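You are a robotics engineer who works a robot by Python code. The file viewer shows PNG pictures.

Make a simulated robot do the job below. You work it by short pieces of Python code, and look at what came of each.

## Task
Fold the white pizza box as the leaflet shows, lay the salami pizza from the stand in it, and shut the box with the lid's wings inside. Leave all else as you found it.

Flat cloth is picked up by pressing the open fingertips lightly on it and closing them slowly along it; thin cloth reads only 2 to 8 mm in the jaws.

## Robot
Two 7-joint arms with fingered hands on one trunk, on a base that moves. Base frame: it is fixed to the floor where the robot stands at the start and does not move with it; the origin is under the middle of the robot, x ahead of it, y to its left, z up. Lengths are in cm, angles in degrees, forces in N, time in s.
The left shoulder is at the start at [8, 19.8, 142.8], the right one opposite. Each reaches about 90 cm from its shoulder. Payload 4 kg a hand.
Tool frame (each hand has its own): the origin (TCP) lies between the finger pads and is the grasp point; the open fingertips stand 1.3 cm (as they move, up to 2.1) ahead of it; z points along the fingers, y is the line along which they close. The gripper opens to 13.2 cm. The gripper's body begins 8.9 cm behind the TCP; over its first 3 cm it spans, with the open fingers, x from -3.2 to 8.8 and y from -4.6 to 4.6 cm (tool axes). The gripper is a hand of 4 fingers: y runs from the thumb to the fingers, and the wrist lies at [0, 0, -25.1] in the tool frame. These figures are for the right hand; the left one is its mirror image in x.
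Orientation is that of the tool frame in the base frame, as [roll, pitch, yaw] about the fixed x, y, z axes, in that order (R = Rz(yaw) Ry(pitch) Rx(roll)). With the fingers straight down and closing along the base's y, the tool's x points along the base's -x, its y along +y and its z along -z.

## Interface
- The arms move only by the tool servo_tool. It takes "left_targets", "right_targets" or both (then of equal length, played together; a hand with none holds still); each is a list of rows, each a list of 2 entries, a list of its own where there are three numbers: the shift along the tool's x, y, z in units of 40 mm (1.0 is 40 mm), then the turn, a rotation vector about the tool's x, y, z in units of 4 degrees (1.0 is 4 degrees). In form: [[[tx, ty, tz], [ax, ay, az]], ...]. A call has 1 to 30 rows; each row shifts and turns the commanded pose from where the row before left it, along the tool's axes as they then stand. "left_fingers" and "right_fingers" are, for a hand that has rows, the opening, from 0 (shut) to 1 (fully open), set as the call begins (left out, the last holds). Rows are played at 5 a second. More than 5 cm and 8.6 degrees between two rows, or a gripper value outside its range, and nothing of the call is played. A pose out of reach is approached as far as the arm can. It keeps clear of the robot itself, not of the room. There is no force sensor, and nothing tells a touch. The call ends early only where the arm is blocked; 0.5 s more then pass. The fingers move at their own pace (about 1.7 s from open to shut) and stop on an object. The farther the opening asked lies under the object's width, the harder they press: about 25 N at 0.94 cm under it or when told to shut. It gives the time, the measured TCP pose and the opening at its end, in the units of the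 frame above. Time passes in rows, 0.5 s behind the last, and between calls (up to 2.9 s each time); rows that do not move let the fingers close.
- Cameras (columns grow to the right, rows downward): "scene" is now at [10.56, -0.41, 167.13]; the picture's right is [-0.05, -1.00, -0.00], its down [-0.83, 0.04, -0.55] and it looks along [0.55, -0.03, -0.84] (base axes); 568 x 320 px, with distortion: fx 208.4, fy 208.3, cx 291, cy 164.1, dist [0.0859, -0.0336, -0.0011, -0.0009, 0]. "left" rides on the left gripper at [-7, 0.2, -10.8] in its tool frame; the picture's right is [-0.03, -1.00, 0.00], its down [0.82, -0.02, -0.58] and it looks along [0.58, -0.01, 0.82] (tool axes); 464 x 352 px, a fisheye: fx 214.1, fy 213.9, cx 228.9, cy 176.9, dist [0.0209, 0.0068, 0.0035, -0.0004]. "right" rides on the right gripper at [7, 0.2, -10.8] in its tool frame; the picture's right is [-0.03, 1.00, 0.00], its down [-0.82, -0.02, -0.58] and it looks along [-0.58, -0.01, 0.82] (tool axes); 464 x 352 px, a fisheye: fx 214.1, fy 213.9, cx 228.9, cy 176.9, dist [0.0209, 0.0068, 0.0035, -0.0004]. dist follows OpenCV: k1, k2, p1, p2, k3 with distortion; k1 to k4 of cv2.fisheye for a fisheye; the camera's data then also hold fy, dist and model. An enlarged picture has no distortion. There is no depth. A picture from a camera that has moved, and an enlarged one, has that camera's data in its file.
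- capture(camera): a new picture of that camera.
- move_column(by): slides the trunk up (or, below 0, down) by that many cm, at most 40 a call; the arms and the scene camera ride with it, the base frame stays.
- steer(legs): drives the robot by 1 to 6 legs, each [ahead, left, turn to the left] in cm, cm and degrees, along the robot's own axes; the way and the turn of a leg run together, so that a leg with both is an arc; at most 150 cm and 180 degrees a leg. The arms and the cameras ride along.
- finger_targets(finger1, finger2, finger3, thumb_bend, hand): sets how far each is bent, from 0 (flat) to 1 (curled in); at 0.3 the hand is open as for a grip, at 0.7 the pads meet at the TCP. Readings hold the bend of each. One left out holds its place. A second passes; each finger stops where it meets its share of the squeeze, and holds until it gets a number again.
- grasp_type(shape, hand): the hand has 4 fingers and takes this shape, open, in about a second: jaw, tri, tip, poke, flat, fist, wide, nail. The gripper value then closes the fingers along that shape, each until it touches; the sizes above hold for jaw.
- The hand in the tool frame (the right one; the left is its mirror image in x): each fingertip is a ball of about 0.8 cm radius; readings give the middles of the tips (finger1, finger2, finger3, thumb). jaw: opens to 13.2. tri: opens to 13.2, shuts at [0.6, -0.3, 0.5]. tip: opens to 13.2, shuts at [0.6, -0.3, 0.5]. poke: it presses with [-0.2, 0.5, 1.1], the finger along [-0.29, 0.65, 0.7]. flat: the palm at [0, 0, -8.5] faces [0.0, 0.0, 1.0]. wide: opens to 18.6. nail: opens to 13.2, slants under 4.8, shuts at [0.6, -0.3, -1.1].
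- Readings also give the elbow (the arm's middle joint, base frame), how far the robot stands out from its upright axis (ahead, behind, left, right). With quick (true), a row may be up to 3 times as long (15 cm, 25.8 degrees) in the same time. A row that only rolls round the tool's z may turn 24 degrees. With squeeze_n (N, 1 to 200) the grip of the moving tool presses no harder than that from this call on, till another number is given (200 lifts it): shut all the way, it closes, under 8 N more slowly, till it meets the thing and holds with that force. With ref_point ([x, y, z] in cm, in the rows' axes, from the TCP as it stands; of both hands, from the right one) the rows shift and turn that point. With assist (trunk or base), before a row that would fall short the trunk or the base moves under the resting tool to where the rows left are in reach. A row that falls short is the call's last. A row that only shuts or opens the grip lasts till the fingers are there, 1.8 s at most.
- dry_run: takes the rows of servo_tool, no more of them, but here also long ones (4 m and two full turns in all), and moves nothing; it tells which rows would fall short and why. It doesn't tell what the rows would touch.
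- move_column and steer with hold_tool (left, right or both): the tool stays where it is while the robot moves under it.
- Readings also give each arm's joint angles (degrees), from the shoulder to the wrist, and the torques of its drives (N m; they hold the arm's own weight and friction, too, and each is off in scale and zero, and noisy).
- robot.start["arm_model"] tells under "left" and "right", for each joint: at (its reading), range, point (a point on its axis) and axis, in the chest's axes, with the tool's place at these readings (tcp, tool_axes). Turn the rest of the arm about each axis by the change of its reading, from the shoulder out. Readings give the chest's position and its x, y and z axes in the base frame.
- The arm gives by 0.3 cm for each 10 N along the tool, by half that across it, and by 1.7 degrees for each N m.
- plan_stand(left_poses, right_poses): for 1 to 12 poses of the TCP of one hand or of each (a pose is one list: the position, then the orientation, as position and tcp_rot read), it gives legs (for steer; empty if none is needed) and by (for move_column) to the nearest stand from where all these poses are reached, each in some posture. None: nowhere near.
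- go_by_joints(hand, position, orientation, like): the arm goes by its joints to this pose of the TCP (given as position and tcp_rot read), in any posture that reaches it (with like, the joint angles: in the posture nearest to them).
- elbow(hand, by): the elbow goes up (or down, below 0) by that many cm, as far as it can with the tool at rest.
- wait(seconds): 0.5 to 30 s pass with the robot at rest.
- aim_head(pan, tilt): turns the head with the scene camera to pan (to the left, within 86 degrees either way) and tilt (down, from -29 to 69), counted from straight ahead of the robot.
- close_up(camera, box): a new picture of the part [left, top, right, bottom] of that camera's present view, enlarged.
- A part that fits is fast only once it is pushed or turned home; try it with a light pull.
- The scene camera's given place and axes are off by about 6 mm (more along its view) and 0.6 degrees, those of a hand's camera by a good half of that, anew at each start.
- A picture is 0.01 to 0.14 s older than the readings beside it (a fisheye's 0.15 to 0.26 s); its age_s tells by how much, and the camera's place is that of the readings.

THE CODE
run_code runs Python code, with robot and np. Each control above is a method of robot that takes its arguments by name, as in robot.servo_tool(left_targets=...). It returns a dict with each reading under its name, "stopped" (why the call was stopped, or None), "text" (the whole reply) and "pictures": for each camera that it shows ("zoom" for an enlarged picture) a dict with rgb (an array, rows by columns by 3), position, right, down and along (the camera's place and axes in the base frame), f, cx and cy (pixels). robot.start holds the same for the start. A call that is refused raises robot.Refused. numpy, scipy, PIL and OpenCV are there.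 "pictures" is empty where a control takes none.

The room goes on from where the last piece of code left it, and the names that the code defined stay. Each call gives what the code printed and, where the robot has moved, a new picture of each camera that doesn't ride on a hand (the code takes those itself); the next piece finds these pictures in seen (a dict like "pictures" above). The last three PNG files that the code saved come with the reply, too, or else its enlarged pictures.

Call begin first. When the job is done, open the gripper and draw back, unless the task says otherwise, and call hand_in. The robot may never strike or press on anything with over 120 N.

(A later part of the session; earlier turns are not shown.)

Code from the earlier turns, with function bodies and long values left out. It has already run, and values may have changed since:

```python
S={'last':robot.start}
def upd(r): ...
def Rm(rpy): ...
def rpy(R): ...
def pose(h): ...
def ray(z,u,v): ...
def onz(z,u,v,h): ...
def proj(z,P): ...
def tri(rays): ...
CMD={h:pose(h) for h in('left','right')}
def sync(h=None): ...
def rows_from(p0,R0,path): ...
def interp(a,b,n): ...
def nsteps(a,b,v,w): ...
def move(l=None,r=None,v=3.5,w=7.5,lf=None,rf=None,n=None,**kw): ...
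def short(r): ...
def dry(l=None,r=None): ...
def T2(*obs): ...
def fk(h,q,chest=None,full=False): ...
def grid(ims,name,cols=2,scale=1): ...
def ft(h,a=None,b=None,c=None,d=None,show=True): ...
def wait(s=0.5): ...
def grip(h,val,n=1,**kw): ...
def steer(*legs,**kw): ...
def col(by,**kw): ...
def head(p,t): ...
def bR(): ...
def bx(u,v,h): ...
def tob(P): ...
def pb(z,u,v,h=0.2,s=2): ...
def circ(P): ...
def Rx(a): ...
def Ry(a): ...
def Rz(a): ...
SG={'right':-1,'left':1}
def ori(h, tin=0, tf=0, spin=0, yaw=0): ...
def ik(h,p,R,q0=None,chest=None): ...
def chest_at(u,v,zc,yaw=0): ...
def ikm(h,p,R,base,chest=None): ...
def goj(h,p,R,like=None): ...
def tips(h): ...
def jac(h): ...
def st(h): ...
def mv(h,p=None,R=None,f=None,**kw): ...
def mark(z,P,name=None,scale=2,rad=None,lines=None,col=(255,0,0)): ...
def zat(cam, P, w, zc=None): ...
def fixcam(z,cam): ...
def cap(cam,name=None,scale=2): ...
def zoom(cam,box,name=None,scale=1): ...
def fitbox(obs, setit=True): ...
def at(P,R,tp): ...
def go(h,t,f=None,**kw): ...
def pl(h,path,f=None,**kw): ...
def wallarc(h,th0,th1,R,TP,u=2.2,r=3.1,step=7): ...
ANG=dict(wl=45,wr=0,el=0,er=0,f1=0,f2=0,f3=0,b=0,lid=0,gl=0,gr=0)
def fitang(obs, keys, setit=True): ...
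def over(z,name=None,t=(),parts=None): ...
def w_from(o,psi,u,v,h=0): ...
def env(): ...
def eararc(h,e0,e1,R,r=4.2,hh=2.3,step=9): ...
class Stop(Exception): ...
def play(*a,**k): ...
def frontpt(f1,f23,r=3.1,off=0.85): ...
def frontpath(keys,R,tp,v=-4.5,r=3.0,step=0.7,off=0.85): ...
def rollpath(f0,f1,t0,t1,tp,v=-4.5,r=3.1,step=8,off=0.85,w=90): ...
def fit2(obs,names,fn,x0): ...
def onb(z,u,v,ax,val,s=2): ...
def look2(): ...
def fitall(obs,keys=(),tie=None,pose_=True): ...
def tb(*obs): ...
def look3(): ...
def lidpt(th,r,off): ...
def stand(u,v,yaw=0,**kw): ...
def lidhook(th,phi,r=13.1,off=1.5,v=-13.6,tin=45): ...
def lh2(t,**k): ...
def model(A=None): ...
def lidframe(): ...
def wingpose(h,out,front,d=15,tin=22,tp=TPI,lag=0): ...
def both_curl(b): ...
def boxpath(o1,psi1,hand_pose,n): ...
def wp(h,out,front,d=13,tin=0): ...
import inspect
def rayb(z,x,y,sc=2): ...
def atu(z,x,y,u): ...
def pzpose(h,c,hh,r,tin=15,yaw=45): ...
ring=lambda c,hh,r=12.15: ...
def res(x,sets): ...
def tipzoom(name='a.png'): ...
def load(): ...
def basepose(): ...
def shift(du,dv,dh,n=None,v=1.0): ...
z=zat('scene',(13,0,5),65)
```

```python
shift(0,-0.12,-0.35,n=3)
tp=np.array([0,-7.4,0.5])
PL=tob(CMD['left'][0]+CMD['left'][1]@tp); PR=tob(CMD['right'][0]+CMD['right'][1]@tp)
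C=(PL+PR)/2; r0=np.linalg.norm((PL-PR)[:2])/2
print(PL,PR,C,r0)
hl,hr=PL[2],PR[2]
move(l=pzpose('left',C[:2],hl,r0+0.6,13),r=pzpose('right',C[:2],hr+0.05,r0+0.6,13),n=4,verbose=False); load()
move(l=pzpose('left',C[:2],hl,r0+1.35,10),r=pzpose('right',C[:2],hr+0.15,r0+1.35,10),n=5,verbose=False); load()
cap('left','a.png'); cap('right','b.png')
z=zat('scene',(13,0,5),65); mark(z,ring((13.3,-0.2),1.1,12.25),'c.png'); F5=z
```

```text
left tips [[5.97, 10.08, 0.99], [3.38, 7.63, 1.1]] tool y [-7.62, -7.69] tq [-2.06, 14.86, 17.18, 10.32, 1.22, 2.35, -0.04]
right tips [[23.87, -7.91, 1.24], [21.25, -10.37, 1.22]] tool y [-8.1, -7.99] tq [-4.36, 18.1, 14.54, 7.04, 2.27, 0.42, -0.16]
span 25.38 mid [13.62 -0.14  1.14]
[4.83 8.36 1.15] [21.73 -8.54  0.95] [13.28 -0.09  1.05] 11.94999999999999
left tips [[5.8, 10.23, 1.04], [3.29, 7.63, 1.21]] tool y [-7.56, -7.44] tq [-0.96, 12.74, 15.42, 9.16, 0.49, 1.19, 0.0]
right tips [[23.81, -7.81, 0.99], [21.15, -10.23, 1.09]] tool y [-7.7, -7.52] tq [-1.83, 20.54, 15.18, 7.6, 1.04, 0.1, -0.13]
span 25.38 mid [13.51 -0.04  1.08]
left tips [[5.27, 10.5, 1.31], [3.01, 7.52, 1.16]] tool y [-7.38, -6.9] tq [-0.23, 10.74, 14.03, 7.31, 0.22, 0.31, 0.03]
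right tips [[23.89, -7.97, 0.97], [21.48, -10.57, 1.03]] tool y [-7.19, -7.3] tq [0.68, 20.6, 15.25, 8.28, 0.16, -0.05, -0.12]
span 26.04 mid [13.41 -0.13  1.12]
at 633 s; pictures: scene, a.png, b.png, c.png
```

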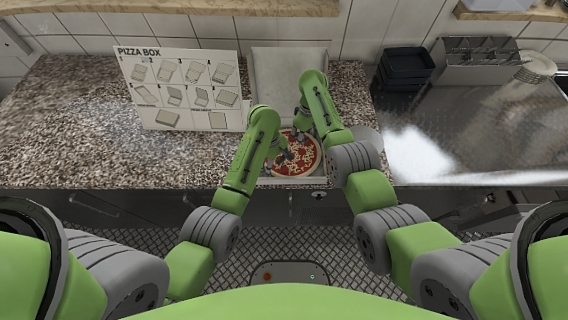

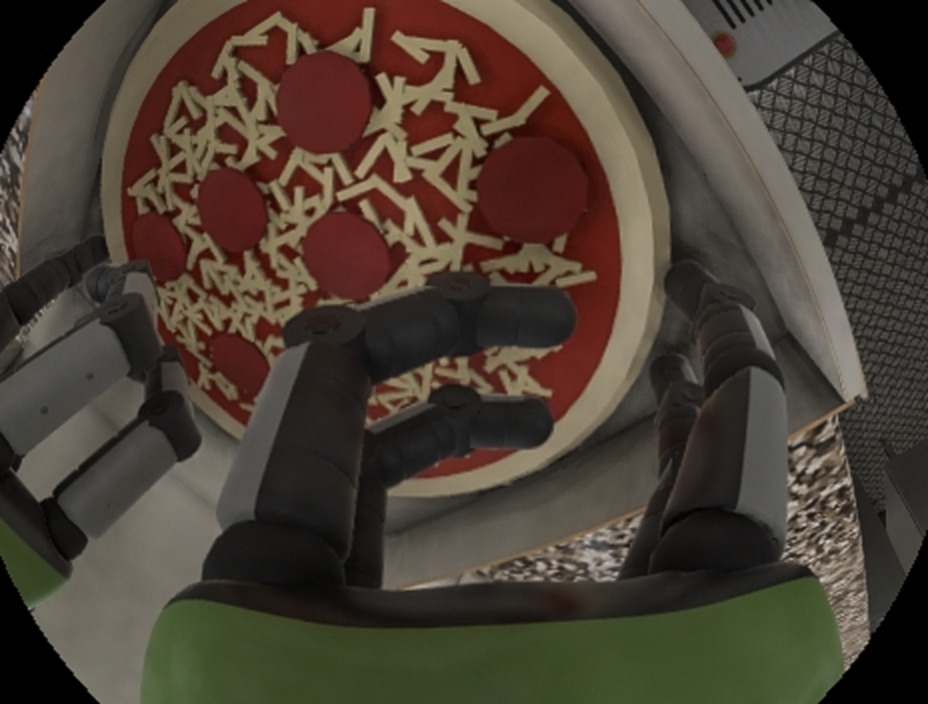

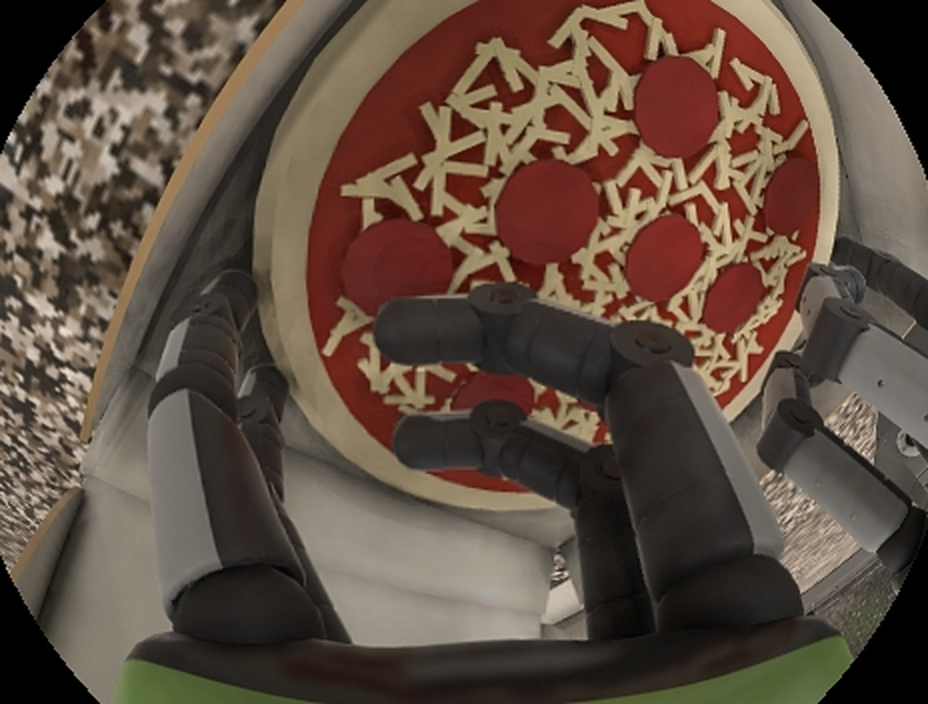

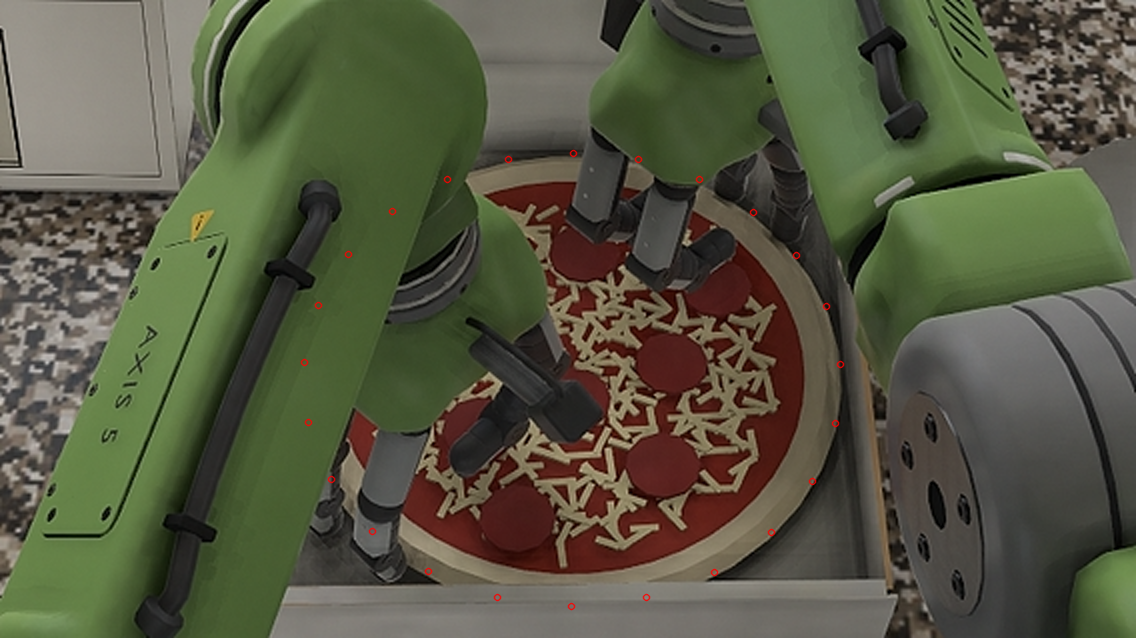

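```python
move(l=pzpose('left',C[:2],hl+0.6,r0+1.7,10),r=pzpose('right',C[:2],hr+0.7,r0+1.6,10),n=3,verbose=False); load()
move(l=pzpose('left',C[:2],4,r0+1.7,10),r=pzpose('right',C[:2],4,r0+1.6,10),n=4,verbose=False); load()
move(l=pzpose('left',C[:2],11,r0+1.7,10),r=pzpose('right',C[:2],11,r0+1.6,10),n=4,verbose=False); load()
sync()
move(l=(bx(6,21,15),ori('left',10,0,0)),r=(bx(10,-22,16),ori('right',10,0,0)),v=2.5,w=6)
z=zat('scene',(13,0,5),70); over(z,'a.png'); F6=z
mark(z,ring((13.3,-0.2),1.1,12.25),'b.png')
cap('right','c.png')
```

```text
left tips [[5.05, 10.73, 1.94], [3.09, 7.62, 1.85]] tool y [-7.38, -6.59] tq [0.32, 9.92, 13.67, 7.64, 0.1, 0.1, -0.04]
right tips [[23.96, -7.96, 1.45], [21.67, -10.63, 1.47]] tool y [-7.04, -7.3] tq [0.86, 20.24, 15.48, 8.18, 0.06, 0.02, -0.13]
span 26.32 mid [13.44 -0.06  1.67]
left tips [[4.99, 10.69, 4.14], [3.03, 7.57, 4.04]] tool y [-7.38, -6.59] tq [-0.53, 9.62, 13.81, 7.52, 0.13, 0.02, 0.02]
right tips [[24.03, -7.93, 3.83], [21.76, -10.6, 3.93]] tool y [-7.04, -7.3] tq [1.11, 20.34, 15.4, 8.14, -0.04, -0.04, -0.19]
span 26.36 mid [13.45 -0.07  3.98]
left tips [[5.06, 10.78, 11.04], [3.1, 7.67, 10.94]] tool y [-7.38, -6.59] tq [-0.03, 10.69, 13.92, 6.8, 0.12, 0.04, 0.03]
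right tips [[23.9, -7.83, 10.95], [21.62, -10.5, 11.05]] tool y [-7.04, -7.3] tq [1.33, 20.04, 15.29, 8.04, 0.05, -0.03, -0.21]
span 26.22 mid [13.42  0.03 11.  ]
left at [ 72.45  22.32 103.17] rpy [170.2  -0.1 -18. ] err [ 0.01 -0.    0.02] [ 0.16 -0.16 -0.2 ] w 4.17 t 639.5
right at [ 62.99 -19.83 104.12] rpy [169.7  -0.1 161.8] err [-0.11  0.01 -0.03] [ 0.32  0.   -0.4 ] w 4.77 t 639.5
at 640 s; pictures: scene, a.png, b.png, c.png
```

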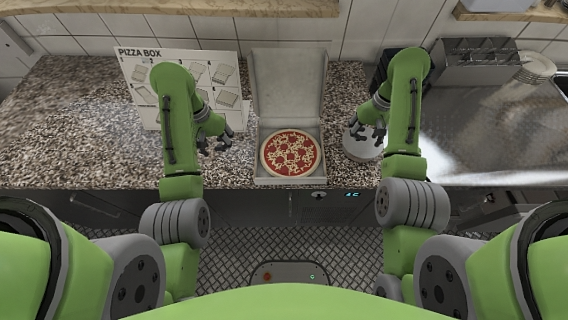

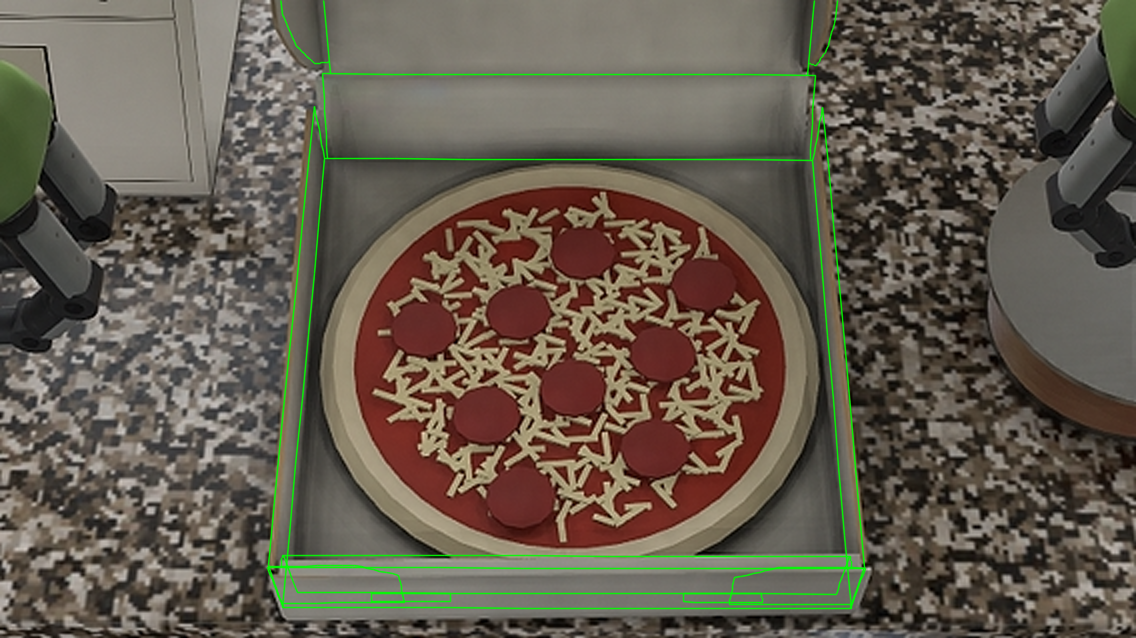

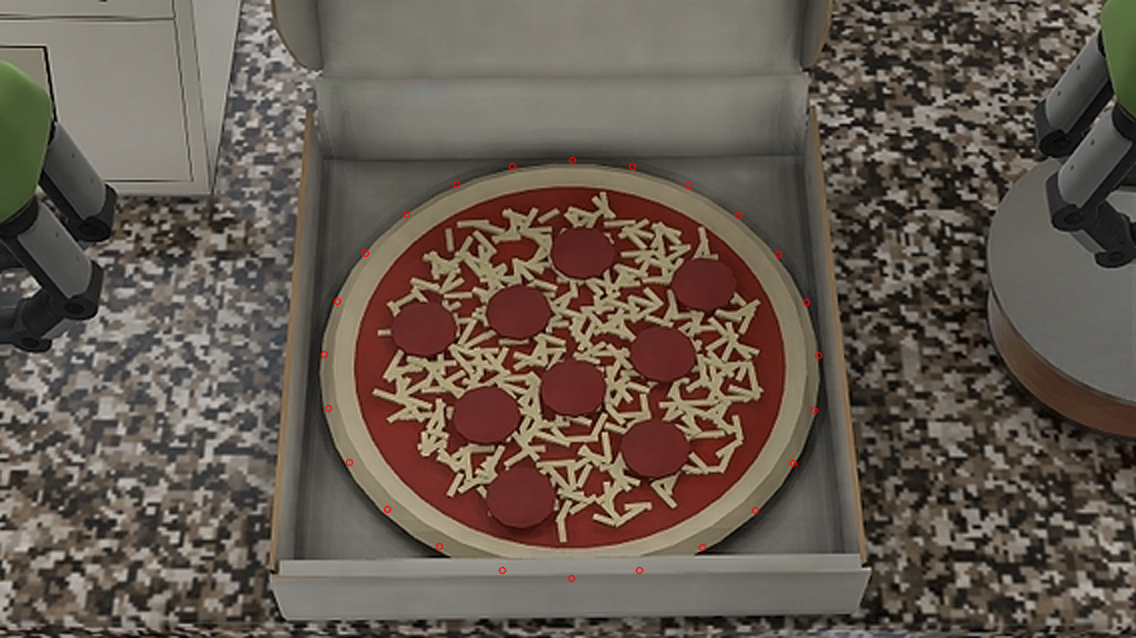

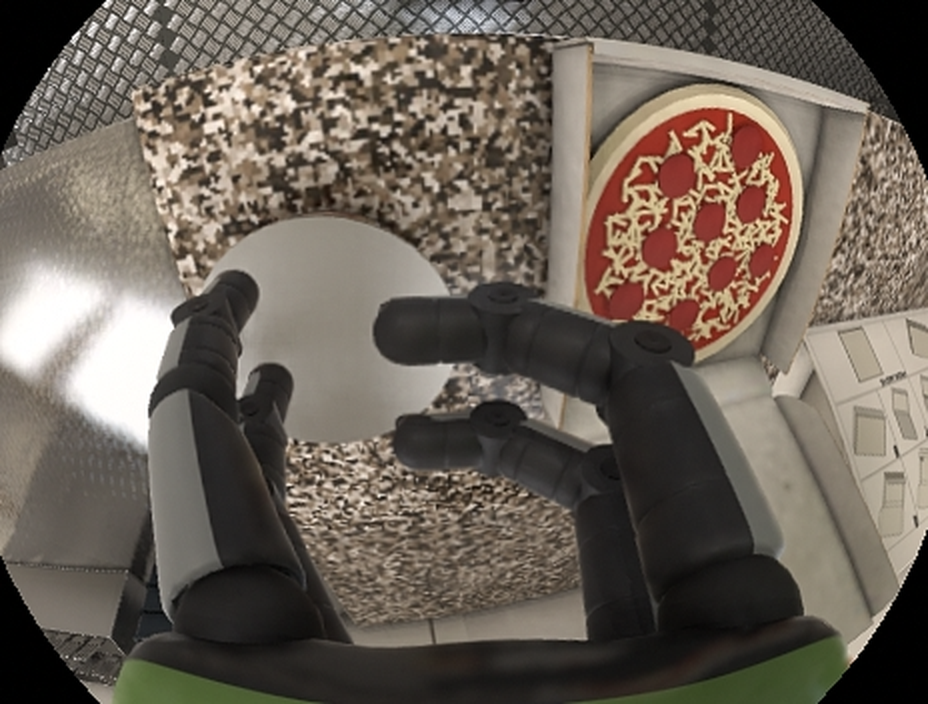

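```python
fitall([(F6,272,572,'wl',1),(F6,309,110,'wl',2),(F6,869,569,'wr',1),(F6,815,110,'wr',2)],[],pose_=True)
z=zat('scene',(32,0,14),70); over(z,'a.png'); F7=z
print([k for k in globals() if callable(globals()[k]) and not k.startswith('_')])
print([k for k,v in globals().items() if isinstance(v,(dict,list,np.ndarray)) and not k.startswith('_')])
```

```text
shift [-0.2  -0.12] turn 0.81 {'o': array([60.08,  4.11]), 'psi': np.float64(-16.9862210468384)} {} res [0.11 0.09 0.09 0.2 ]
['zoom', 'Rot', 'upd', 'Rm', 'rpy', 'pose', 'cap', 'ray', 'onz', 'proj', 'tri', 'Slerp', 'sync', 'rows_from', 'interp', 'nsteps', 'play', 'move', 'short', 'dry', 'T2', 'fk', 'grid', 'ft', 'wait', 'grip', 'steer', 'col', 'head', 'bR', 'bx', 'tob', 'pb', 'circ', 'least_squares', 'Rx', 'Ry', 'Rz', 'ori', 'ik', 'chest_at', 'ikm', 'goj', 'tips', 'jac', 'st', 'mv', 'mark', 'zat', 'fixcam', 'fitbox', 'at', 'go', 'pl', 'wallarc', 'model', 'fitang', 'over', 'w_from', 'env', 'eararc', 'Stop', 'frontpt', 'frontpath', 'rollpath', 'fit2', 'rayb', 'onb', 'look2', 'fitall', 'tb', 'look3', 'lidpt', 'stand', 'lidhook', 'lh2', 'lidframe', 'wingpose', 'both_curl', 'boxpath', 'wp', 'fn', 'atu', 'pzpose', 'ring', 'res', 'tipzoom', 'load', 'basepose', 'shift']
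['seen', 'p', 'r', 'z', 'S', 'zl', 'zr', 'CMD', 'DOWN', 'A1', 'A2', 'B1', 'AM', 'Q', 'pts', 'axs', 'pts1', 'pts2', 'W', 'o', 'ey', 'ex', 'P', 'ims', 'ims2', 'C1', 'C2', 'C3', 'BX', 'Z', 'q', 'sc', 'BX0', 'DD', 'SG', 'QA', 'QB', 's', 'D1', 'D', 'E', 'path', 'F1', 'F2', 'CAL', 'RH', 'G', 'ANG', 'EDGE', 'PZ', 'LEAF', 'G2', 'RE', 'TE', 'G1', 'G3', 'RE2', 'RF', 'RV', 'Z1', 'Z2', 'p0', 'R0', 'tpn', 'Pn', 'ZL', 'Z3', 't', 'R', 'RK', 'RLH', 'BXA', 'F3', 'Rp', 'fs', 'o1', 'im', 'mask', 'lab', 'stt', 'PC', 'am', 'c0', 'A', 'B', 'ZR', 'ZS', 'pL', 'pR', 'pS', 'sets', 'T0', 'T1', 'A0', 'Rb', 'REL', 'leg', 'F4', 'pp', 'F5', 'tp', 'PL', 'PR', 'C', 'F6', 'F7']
at 640 s; pictures: a.png
```

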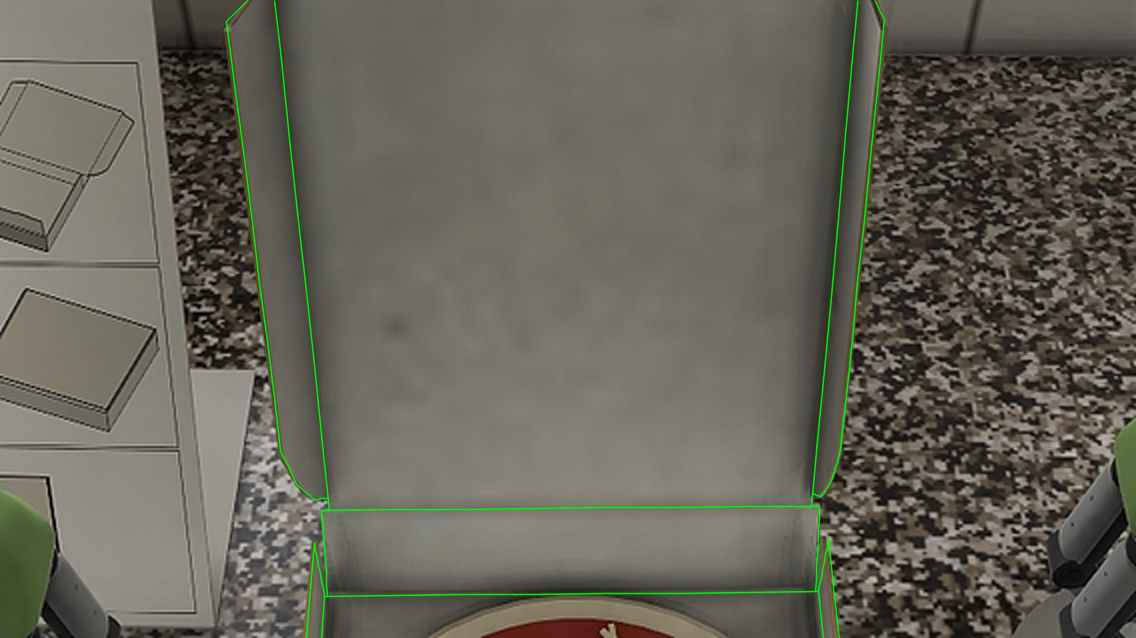

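```python
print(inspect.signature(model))
A_=dict(ANG)
def mdl(**k):
    old=dict(ANG); ANG.update(k)
    try: m=model(ANG) if len(inspect.signature(model).parameters) else model()
    finally: ANG.update(old)
    return m
m=mdl(); print(np.round(m['lid'],2)); print(np.round(m['gl'],2))
for be in (60,55,50,45,40,35,30):
    m=mdl(b=90,lid=90-be,gl=90); g=np.array(m['gl']); print(be,np.round(g[:,[0,2]],1).tolist())
print(np.round(m['wl'],2),np.round(m['b'],2))
for tf in (30,45):
    R=ori('right',0,tf,90); print(np.round(bR().T@R,2))
    for cu in (-42,-36):
        for P in ((40.1,-6,31),(40.1,-6,26.3),(29,-6,28.3),(11,-6,23)):
            p,_=at(P,R,np.array([0,-4.76,0.5]))
            q,e=ik('right',p,R,None,chest_at(cu,0,137)); print(tf,cu,P,np.round(q),round(e,2))
```

```text
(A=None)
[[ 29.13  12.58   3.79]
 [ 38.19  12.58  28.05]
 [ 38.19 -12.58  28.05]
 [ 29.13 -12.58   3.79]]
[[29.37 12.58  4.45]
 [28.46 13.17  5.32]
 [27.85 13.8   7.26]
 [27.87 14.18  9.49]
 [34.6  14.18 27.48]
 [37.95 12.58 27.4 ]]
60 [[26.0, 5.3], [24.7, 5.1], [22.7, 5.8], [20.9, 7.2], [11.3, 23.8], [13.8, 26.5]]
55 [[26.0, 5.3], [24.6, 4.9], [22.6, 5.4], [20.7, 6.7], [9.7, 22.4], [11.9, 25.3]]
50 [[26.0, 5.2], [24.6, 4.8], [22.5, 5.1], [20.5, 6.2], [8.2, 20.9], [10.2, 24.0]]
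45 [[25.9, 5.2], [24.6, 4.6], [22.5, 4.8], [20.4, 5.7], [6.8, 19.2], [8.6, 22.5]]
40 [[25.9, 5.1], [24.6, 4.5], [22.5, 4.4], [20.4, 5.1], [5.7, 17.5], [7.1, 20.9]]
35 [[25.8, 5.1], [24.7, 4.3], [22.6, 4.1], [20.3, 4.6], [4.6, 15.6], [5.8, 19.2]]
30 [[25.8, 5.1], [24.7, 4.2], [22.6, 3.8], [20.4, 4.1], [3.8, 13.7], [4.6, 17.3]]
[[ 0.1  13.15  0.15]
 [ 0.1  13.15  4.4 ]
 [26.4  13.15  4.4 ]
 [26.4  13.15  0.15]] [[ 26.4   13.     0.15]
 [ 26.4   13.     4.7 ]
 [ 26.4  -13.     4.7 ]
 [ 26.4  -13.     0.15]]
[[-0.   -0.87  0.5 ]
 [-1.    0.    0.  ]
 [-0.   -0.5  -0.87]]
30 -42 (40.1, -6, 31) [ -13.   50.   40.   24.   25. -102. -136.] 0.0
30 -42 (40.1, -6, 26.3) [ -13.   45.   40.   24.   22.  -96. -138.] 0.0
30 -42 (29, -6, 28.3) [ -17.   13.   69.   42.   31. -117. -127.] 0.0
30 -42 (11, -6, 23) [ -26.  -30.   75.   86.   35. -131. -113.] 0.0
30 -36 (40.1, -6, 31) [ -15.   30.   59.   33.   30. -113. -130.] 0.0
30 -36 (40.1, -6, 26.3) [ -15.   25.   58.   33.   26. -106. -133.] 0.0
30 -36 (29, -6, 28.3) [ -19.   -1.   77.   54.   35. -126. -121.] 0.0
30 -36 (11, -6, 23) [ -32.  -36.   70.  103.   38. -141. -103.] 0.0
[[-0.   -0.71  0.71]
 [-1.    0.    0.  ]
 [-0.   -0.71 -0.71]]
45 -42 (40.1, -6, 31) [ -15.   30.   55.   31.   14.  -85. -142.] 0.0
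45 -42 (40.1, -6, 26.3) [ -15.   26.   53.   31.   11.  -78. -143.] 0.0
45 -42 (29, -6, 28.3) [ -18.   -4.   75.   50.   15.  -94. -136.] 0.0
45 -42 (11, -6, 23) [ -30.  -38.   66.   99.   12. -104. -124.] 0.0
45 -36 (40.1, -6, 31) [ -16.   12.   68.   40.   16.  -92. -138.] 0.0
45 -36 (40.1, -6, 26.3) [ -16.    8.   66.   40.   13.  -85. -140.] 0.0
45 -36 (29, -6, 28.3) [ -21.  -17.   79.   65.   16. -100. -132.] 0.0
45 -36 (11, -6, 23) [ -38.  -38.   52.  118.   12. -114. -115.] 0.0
at 640 s; pictures: none, as the robot has not moved
```

```python
for h in ('left','right'):
    r=robot.grasp_type(shape='jaw',hand=h); S['last']=r
sync()
RK=ori('right',0,35,90); TPK=np.array([0,-4.76,0.5])
path=[at((24,-12,30),RK,TPK),at((26,-6,33),RK,TPK),at((40.4,-6,32),RK,TPK)]
print(dry(r=path))
go('right',path[0],f=0.6,v=3,w=7)
go('right',path[1]); go('right',path[2],v=2.5)
st('right'); print(tips('right'))
cap('right','a.png')
z=zat('scene',(36,-3,26),60); over(z,'b.png',t=['right'])
```

```text
every row is in reach
right fingertips at the last pose, as now bent (base frame): [[87.1, -12.3, 113.2], [88.2, -8.9, 113.2], [99.7, -12.4, 121.7], [98.6, -15.8, 121.7]]
right at [ 75.68 -13.15 115.81] rpy [-144.9   -0.2 -106.9] err [ 0.16  0.   -0.02] [-0.22 -0.04  0.09] w 7.85 t 644.7
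right at [ 79.56  -7.79 118.86] rpy [-144.8   -0.1 -107. ] err [0.37 0.21 0.03] [-0.15 -0.16 -0.01] w 7.85 t 645.7
right at [ 93.18 -12.32 117.9 ] rpy [-144.9   -0.1 -106.9] err [ 0.22 -0.11  0.07] [-0.12 -0.07  0.09] w 7.85 t 647.6
right cmd [36.21 -6.   29.68] err [ 0.24 -0.04  0.07] rot [-0.1  -0.1   0.09] tq [0.94, 22.25, 16.15, 8.9] tips_t [ 4.74  0.55  4.81  0.45 -4.71  0.45 -4.88  0.63]
[[32.9  -7.81 26.58]
 [32.78 -4.22 26.61]
 [40.57 -4.21 32.09]
 [40.82 -7.78 32.04]]
at 648 s; pictures: scene, a.png, b.png
```

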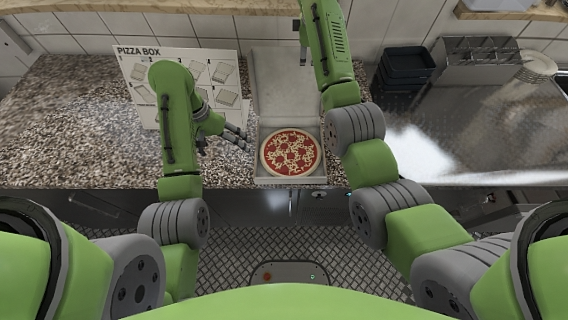

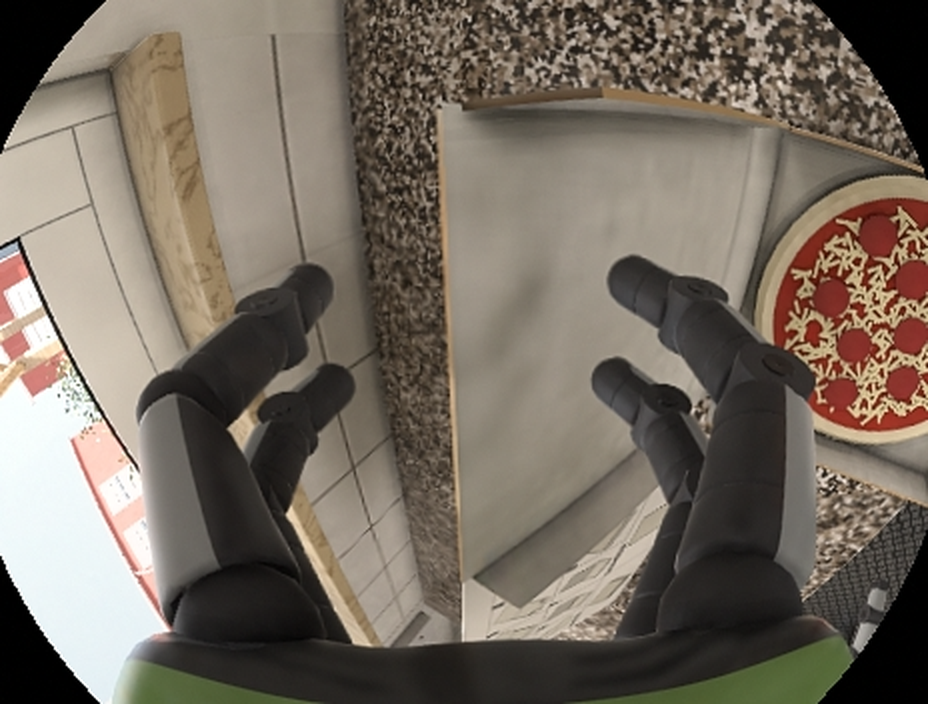

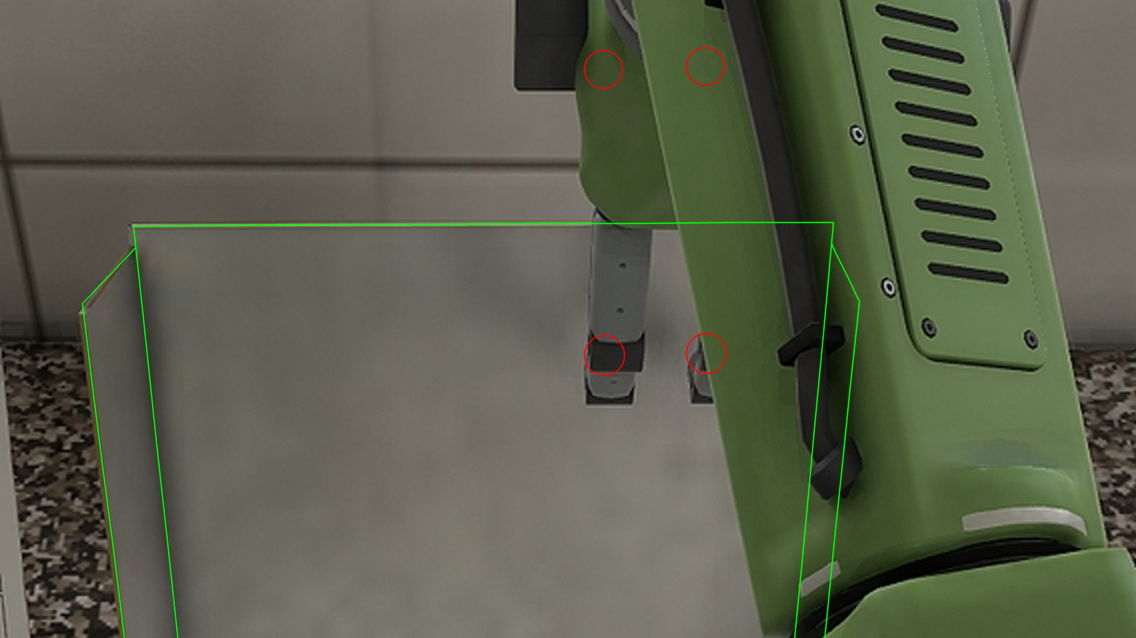

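```python
mv('left',(8,27,17),ori('left',25,0,0),f=0.5)
go('right',at((40.2,-6,26.3),RK,TPK),v=2)
HG=np.array([26.4,4.7])
def lp(be,d,o):
    b=np.radians(be); return HG+d*np.array([-np.cos(b),np.sin(b)])+o*np.array([np.sin(b),np.cos(b)])
path=[at((u,-6,h),RK,TPK) for u,h in ((39,26.3),(37.5,26.8),(36,27.2),(34.5,27.6),(33,27.9),(31.5,28.2),(30,28.4),(28.5,28.5),(27,28.5))]
pl('right',path)
st('right')
cap('right','a.png')
z=zat('scene',(20,0,12),100); over(z,'b.png',t=['right'],parts=['base','wl','wr'])
```

```text
left at [ 75.73  27.43 105.05] rpy [154.8   0.1 -17.1] err [ 0.11 -0.17 -0.1 ] [-0.16  0.15 -0.11] w 6.48 t 649.3
right at [ 92.97 -12.   112.14] rpy [-144.9   -0.1 -106.8] err [0.2  0.15 0.01] [-0.12 -0.07  0.19] w 7.85 t 650.4
right at [ 80.43  -8.48 114.31] rpy [-144.8   -0.1 -106.9] err [ 0.29 -0.19 -0.02] [-0.15 -0.16  0.09] w 7.85 t 652.8
right cmd [22.81 -6.   26.18] err [ 0.33 -0.1  -0.02] rot [-0.1  -0.2   0.09] tq [1.46, 16.61, 14.97, 7.54] tips_t [ 4.74  0.55  4.81  0.45 -4.71  0.45 -4.88  0.63]
at 653 s; pictures: scene, a.png, b.png
```

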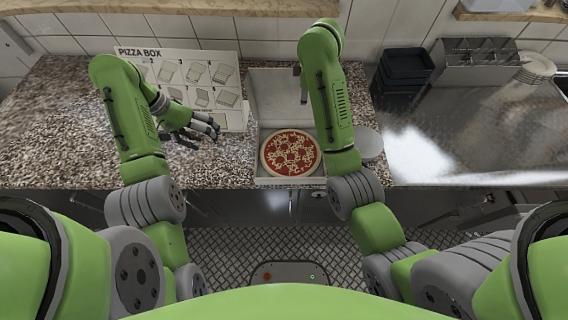

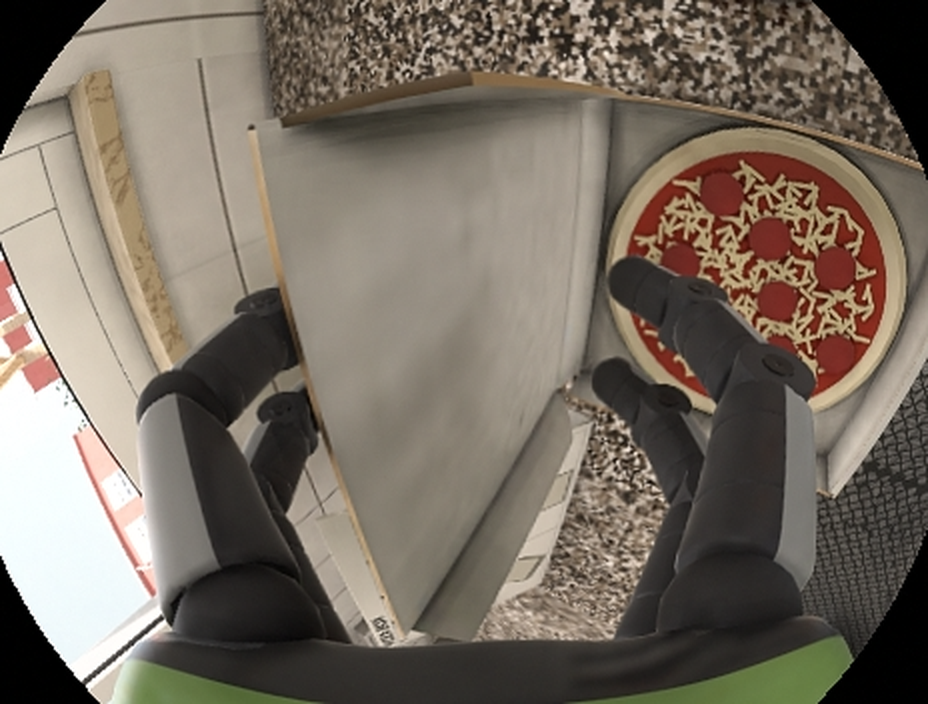

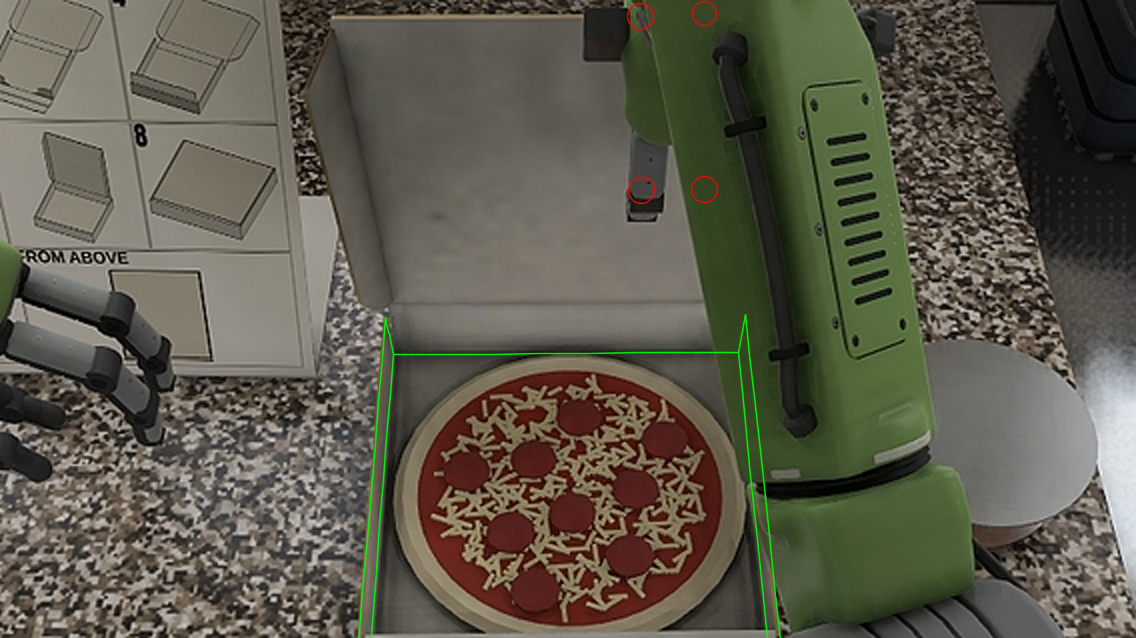

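```python
path=[]
for be in np.linspace(88,52,13):
    tf=35-(88-be)/36*18
    u,h=lp(be,24,0.95); path.append(at((u,-6,h),ori('right',0,tf,90),TPK))
print(dry(r=path))
pl('right',path)
st('right'); print(tips('right'))
cap('right','a.png')
z=zat('scene',(14,0,12),90); ANG.update(b=85,lid=43); over(z,'b.png',t=['right']); F8=z
zl=zat('left',(18,13,10),130); over(zl,'c.png')
```

```text
every row is in reach
right fingertips at the last pose, as now bent (base frame): [[61.1, -4.4, 109.5], [62.1, -1.0, 109.5], [70.8, -3.6, 112.3], [69.8, -7.1, 112.3]]
right at [ 65.72  -3.88 111.48] rpy [-162.8    0.  -107. ] err [ 0.06 -0.01  0.05] [-0.06 -0.19 -0.01] w 7.96 t 655.9
right cmd [ 7.67 -6.   23.28] err [0.06 0.01 0.05] rot [-0.   -0.2  -0.01] tq [0.51, 10.32, 15.0, 6.72] tips_t [ 4.74  0.55  4.81  0.45 -4.78  0.55 -4.88  0.63]
[[ 3.37 -7.75 21.4 ]
 [ 3.27 -4.15 21.48]
 [12.46 -4.23 24.22]
 [12.58 -7.75 24.17]]
at 656 s; pictures: scene, a.png, b.png, c.png
```

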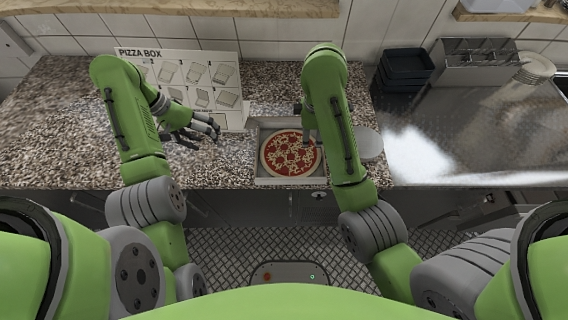

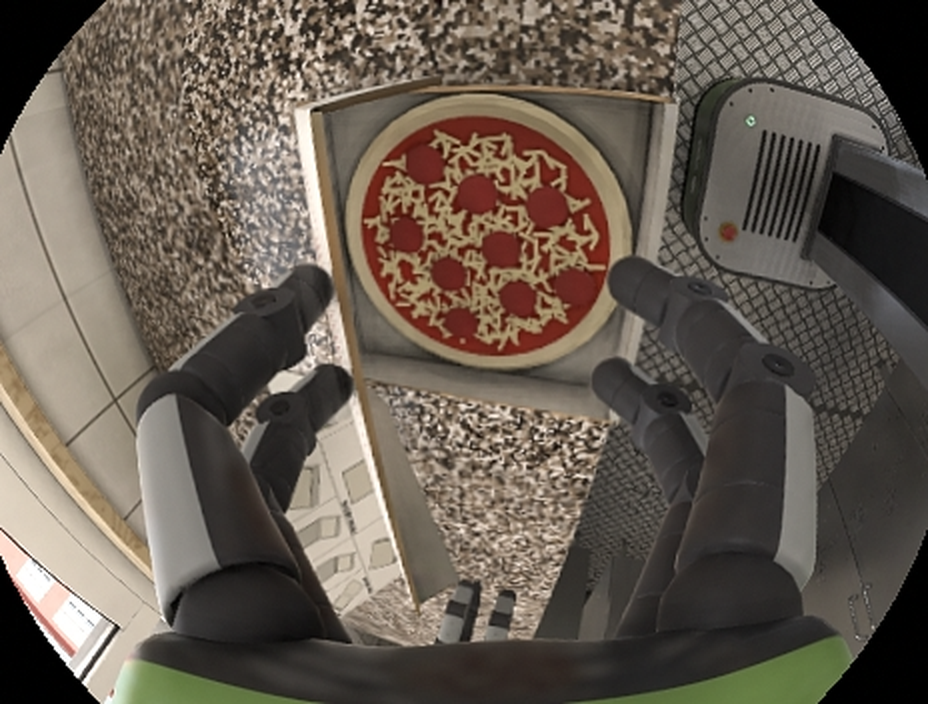

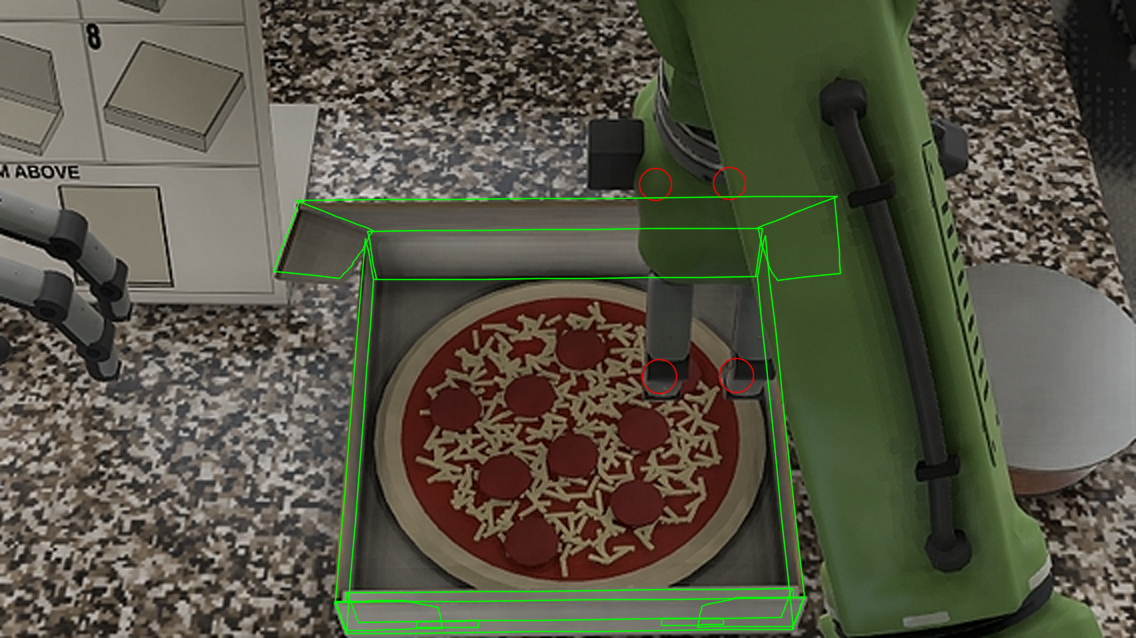

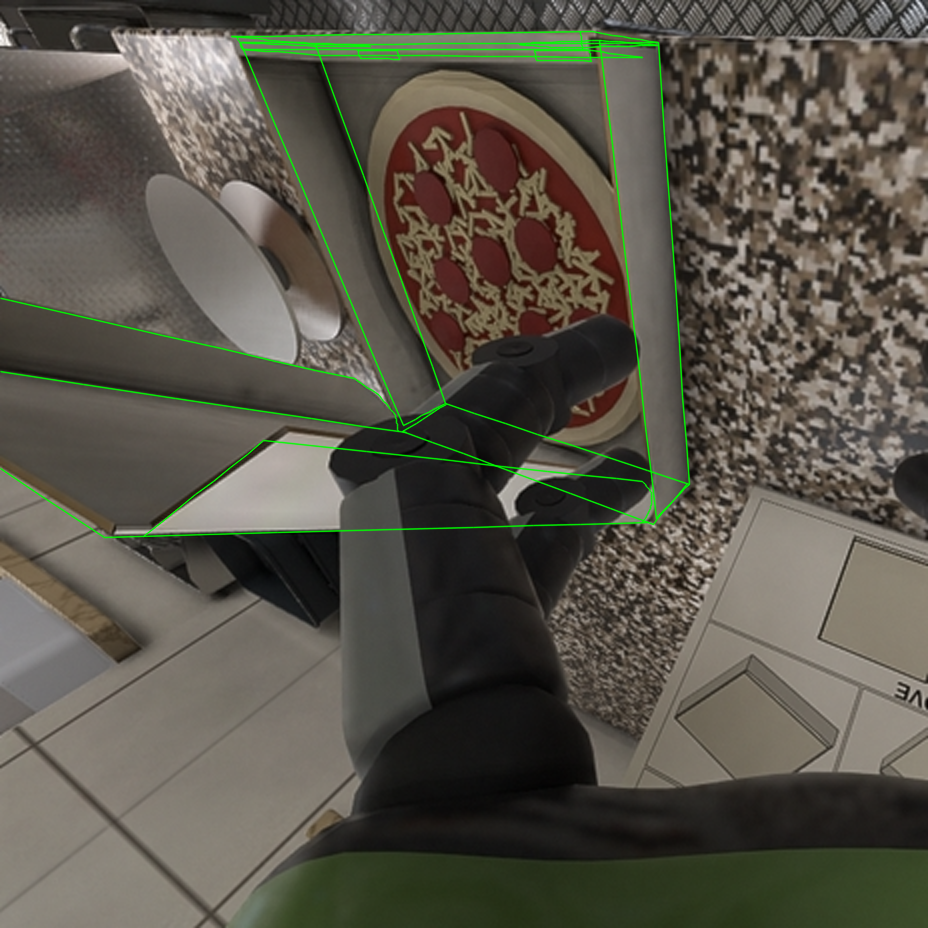

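```python
GS=0.6; YS=0.8+6.6*GS
def side(h,be,vout,do=17.5,dep=2.2,yaw=0,dz=0,top=0.95):
    dh=(dep+top)/np.cos(np.radians(be)); tin=np.degrees(np.arcsin(dh/(2*YS)))
    R=ori(h,tin,0,0,yaw)
    sx=1.8 if (bR().T@R)[0,0]<0 else -1.8
    u,hh=lp(be,do,-dep)
    return at((u,SG[h]*vout,hh+dz),R,np.array([sx,-YS,0.5]))
def showtips(h,p):
    sx=[(1.8,YS),(-1.8,YS),(-1.8,-YS),(1.8,-YS)]
    return np.round([tob(p[0]+p[1]@np.array([a,b,0.5])) for a,b in sx],2)
print(SG)
for h in ('left','right'):
    for yw in (0,5): print(h,yw,showtips(h,side(h,50,13.5,yaw=yw)).tolist())
path=[side('left',51,22,dz=8),side('left',51,16,dz=6),side('left',51,16,dz=1.0)]
print(dry(l=path))
```

```text
{'right': -1, 'left': 1}
left 0 [[17.07, 5.34, 21.59], [13.47, 5.34, 21.59], [13.47, 13.5, 16.69], [17.07, 13.5, 16.69]]
left 5 [[16.34, 5.06, 21.59], [12.75, 5.37, 21.59], [13.47, 13.5, 16.69], [17.05, 13.19, 16.69]]
right 0 [[13.47, -5.34, 21.59], [17.07, -5.34, 21.59], [17.07, -13.5, 16.69], [13.47, -13.5, 16.69]]
right 5 [[12.75, -5.37, 21.59], [16.34, -5.06, 21.59], [17.05, -13.19, 16.69], [13.47, -13.5, 16.69]]
every row is in reach
left fingertips at the last pose, as now bent (base frame): [[75.8, 8.3, 110.7], [79.2, 7.2, 110.7], [81.2, 13.8, 106.4], [77.8, 14.9, 106.4]]
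at 656 s; pictures: scene
```

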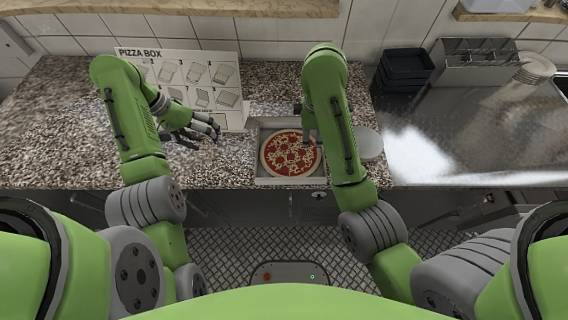

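```python
go('left',path[0],f=GS,v=3)
go('left',path[1],v=2)
go('left',path[2],v=1.5)
st('left'); print(tips('left'))
cap('left','a.png')
z=zat('scene',(14,0,14),80); over(z,'b.png',t=['left','right'])
zr=zat('right',(13,9,20),70); over(zr,'c.png',t=['left'])
```

```text
left at [ 80.04  17.42 116.09] rpy [148.2   0.  -17. ] err [-0.16  0.41  0.1 ] [-0.08  0.02 -0.01] w 7.73 t 658.2
left at [ 78.52  11.39 113.99] rpy [148.3   0.3 -17. ] err [ 0.07  0.12 -0.  ] [ 0.11  0.28 -0.01] w 7.73 t 659.6
left at [ 78.47  11.22 108.9 ] rpy [148.3   0.2 -17. ] err [ 0.02 -0.05 -0.09] [ 0.08  0.19 -0.01] w 7.73 t 660.9
left cmd [15.48 12.21 20.84] err [ 0.04 -0.04 -0.09] rot [ 0.02  0.2  -0.01] tq [-0.08, 14.51, 13.62, 7.01] tips_t [ 4.69  0.57  4.71  0.46 -4.69  0.55 -4.71  0.47]
[[13.66  7.88 22.74]
 [17.32  7.92 22.83]
 [17.28 15.87 17.81]
 [13.76 15.93 17.88]]
at 661 s; pictures: scene, a.png, b.png, c.png
```

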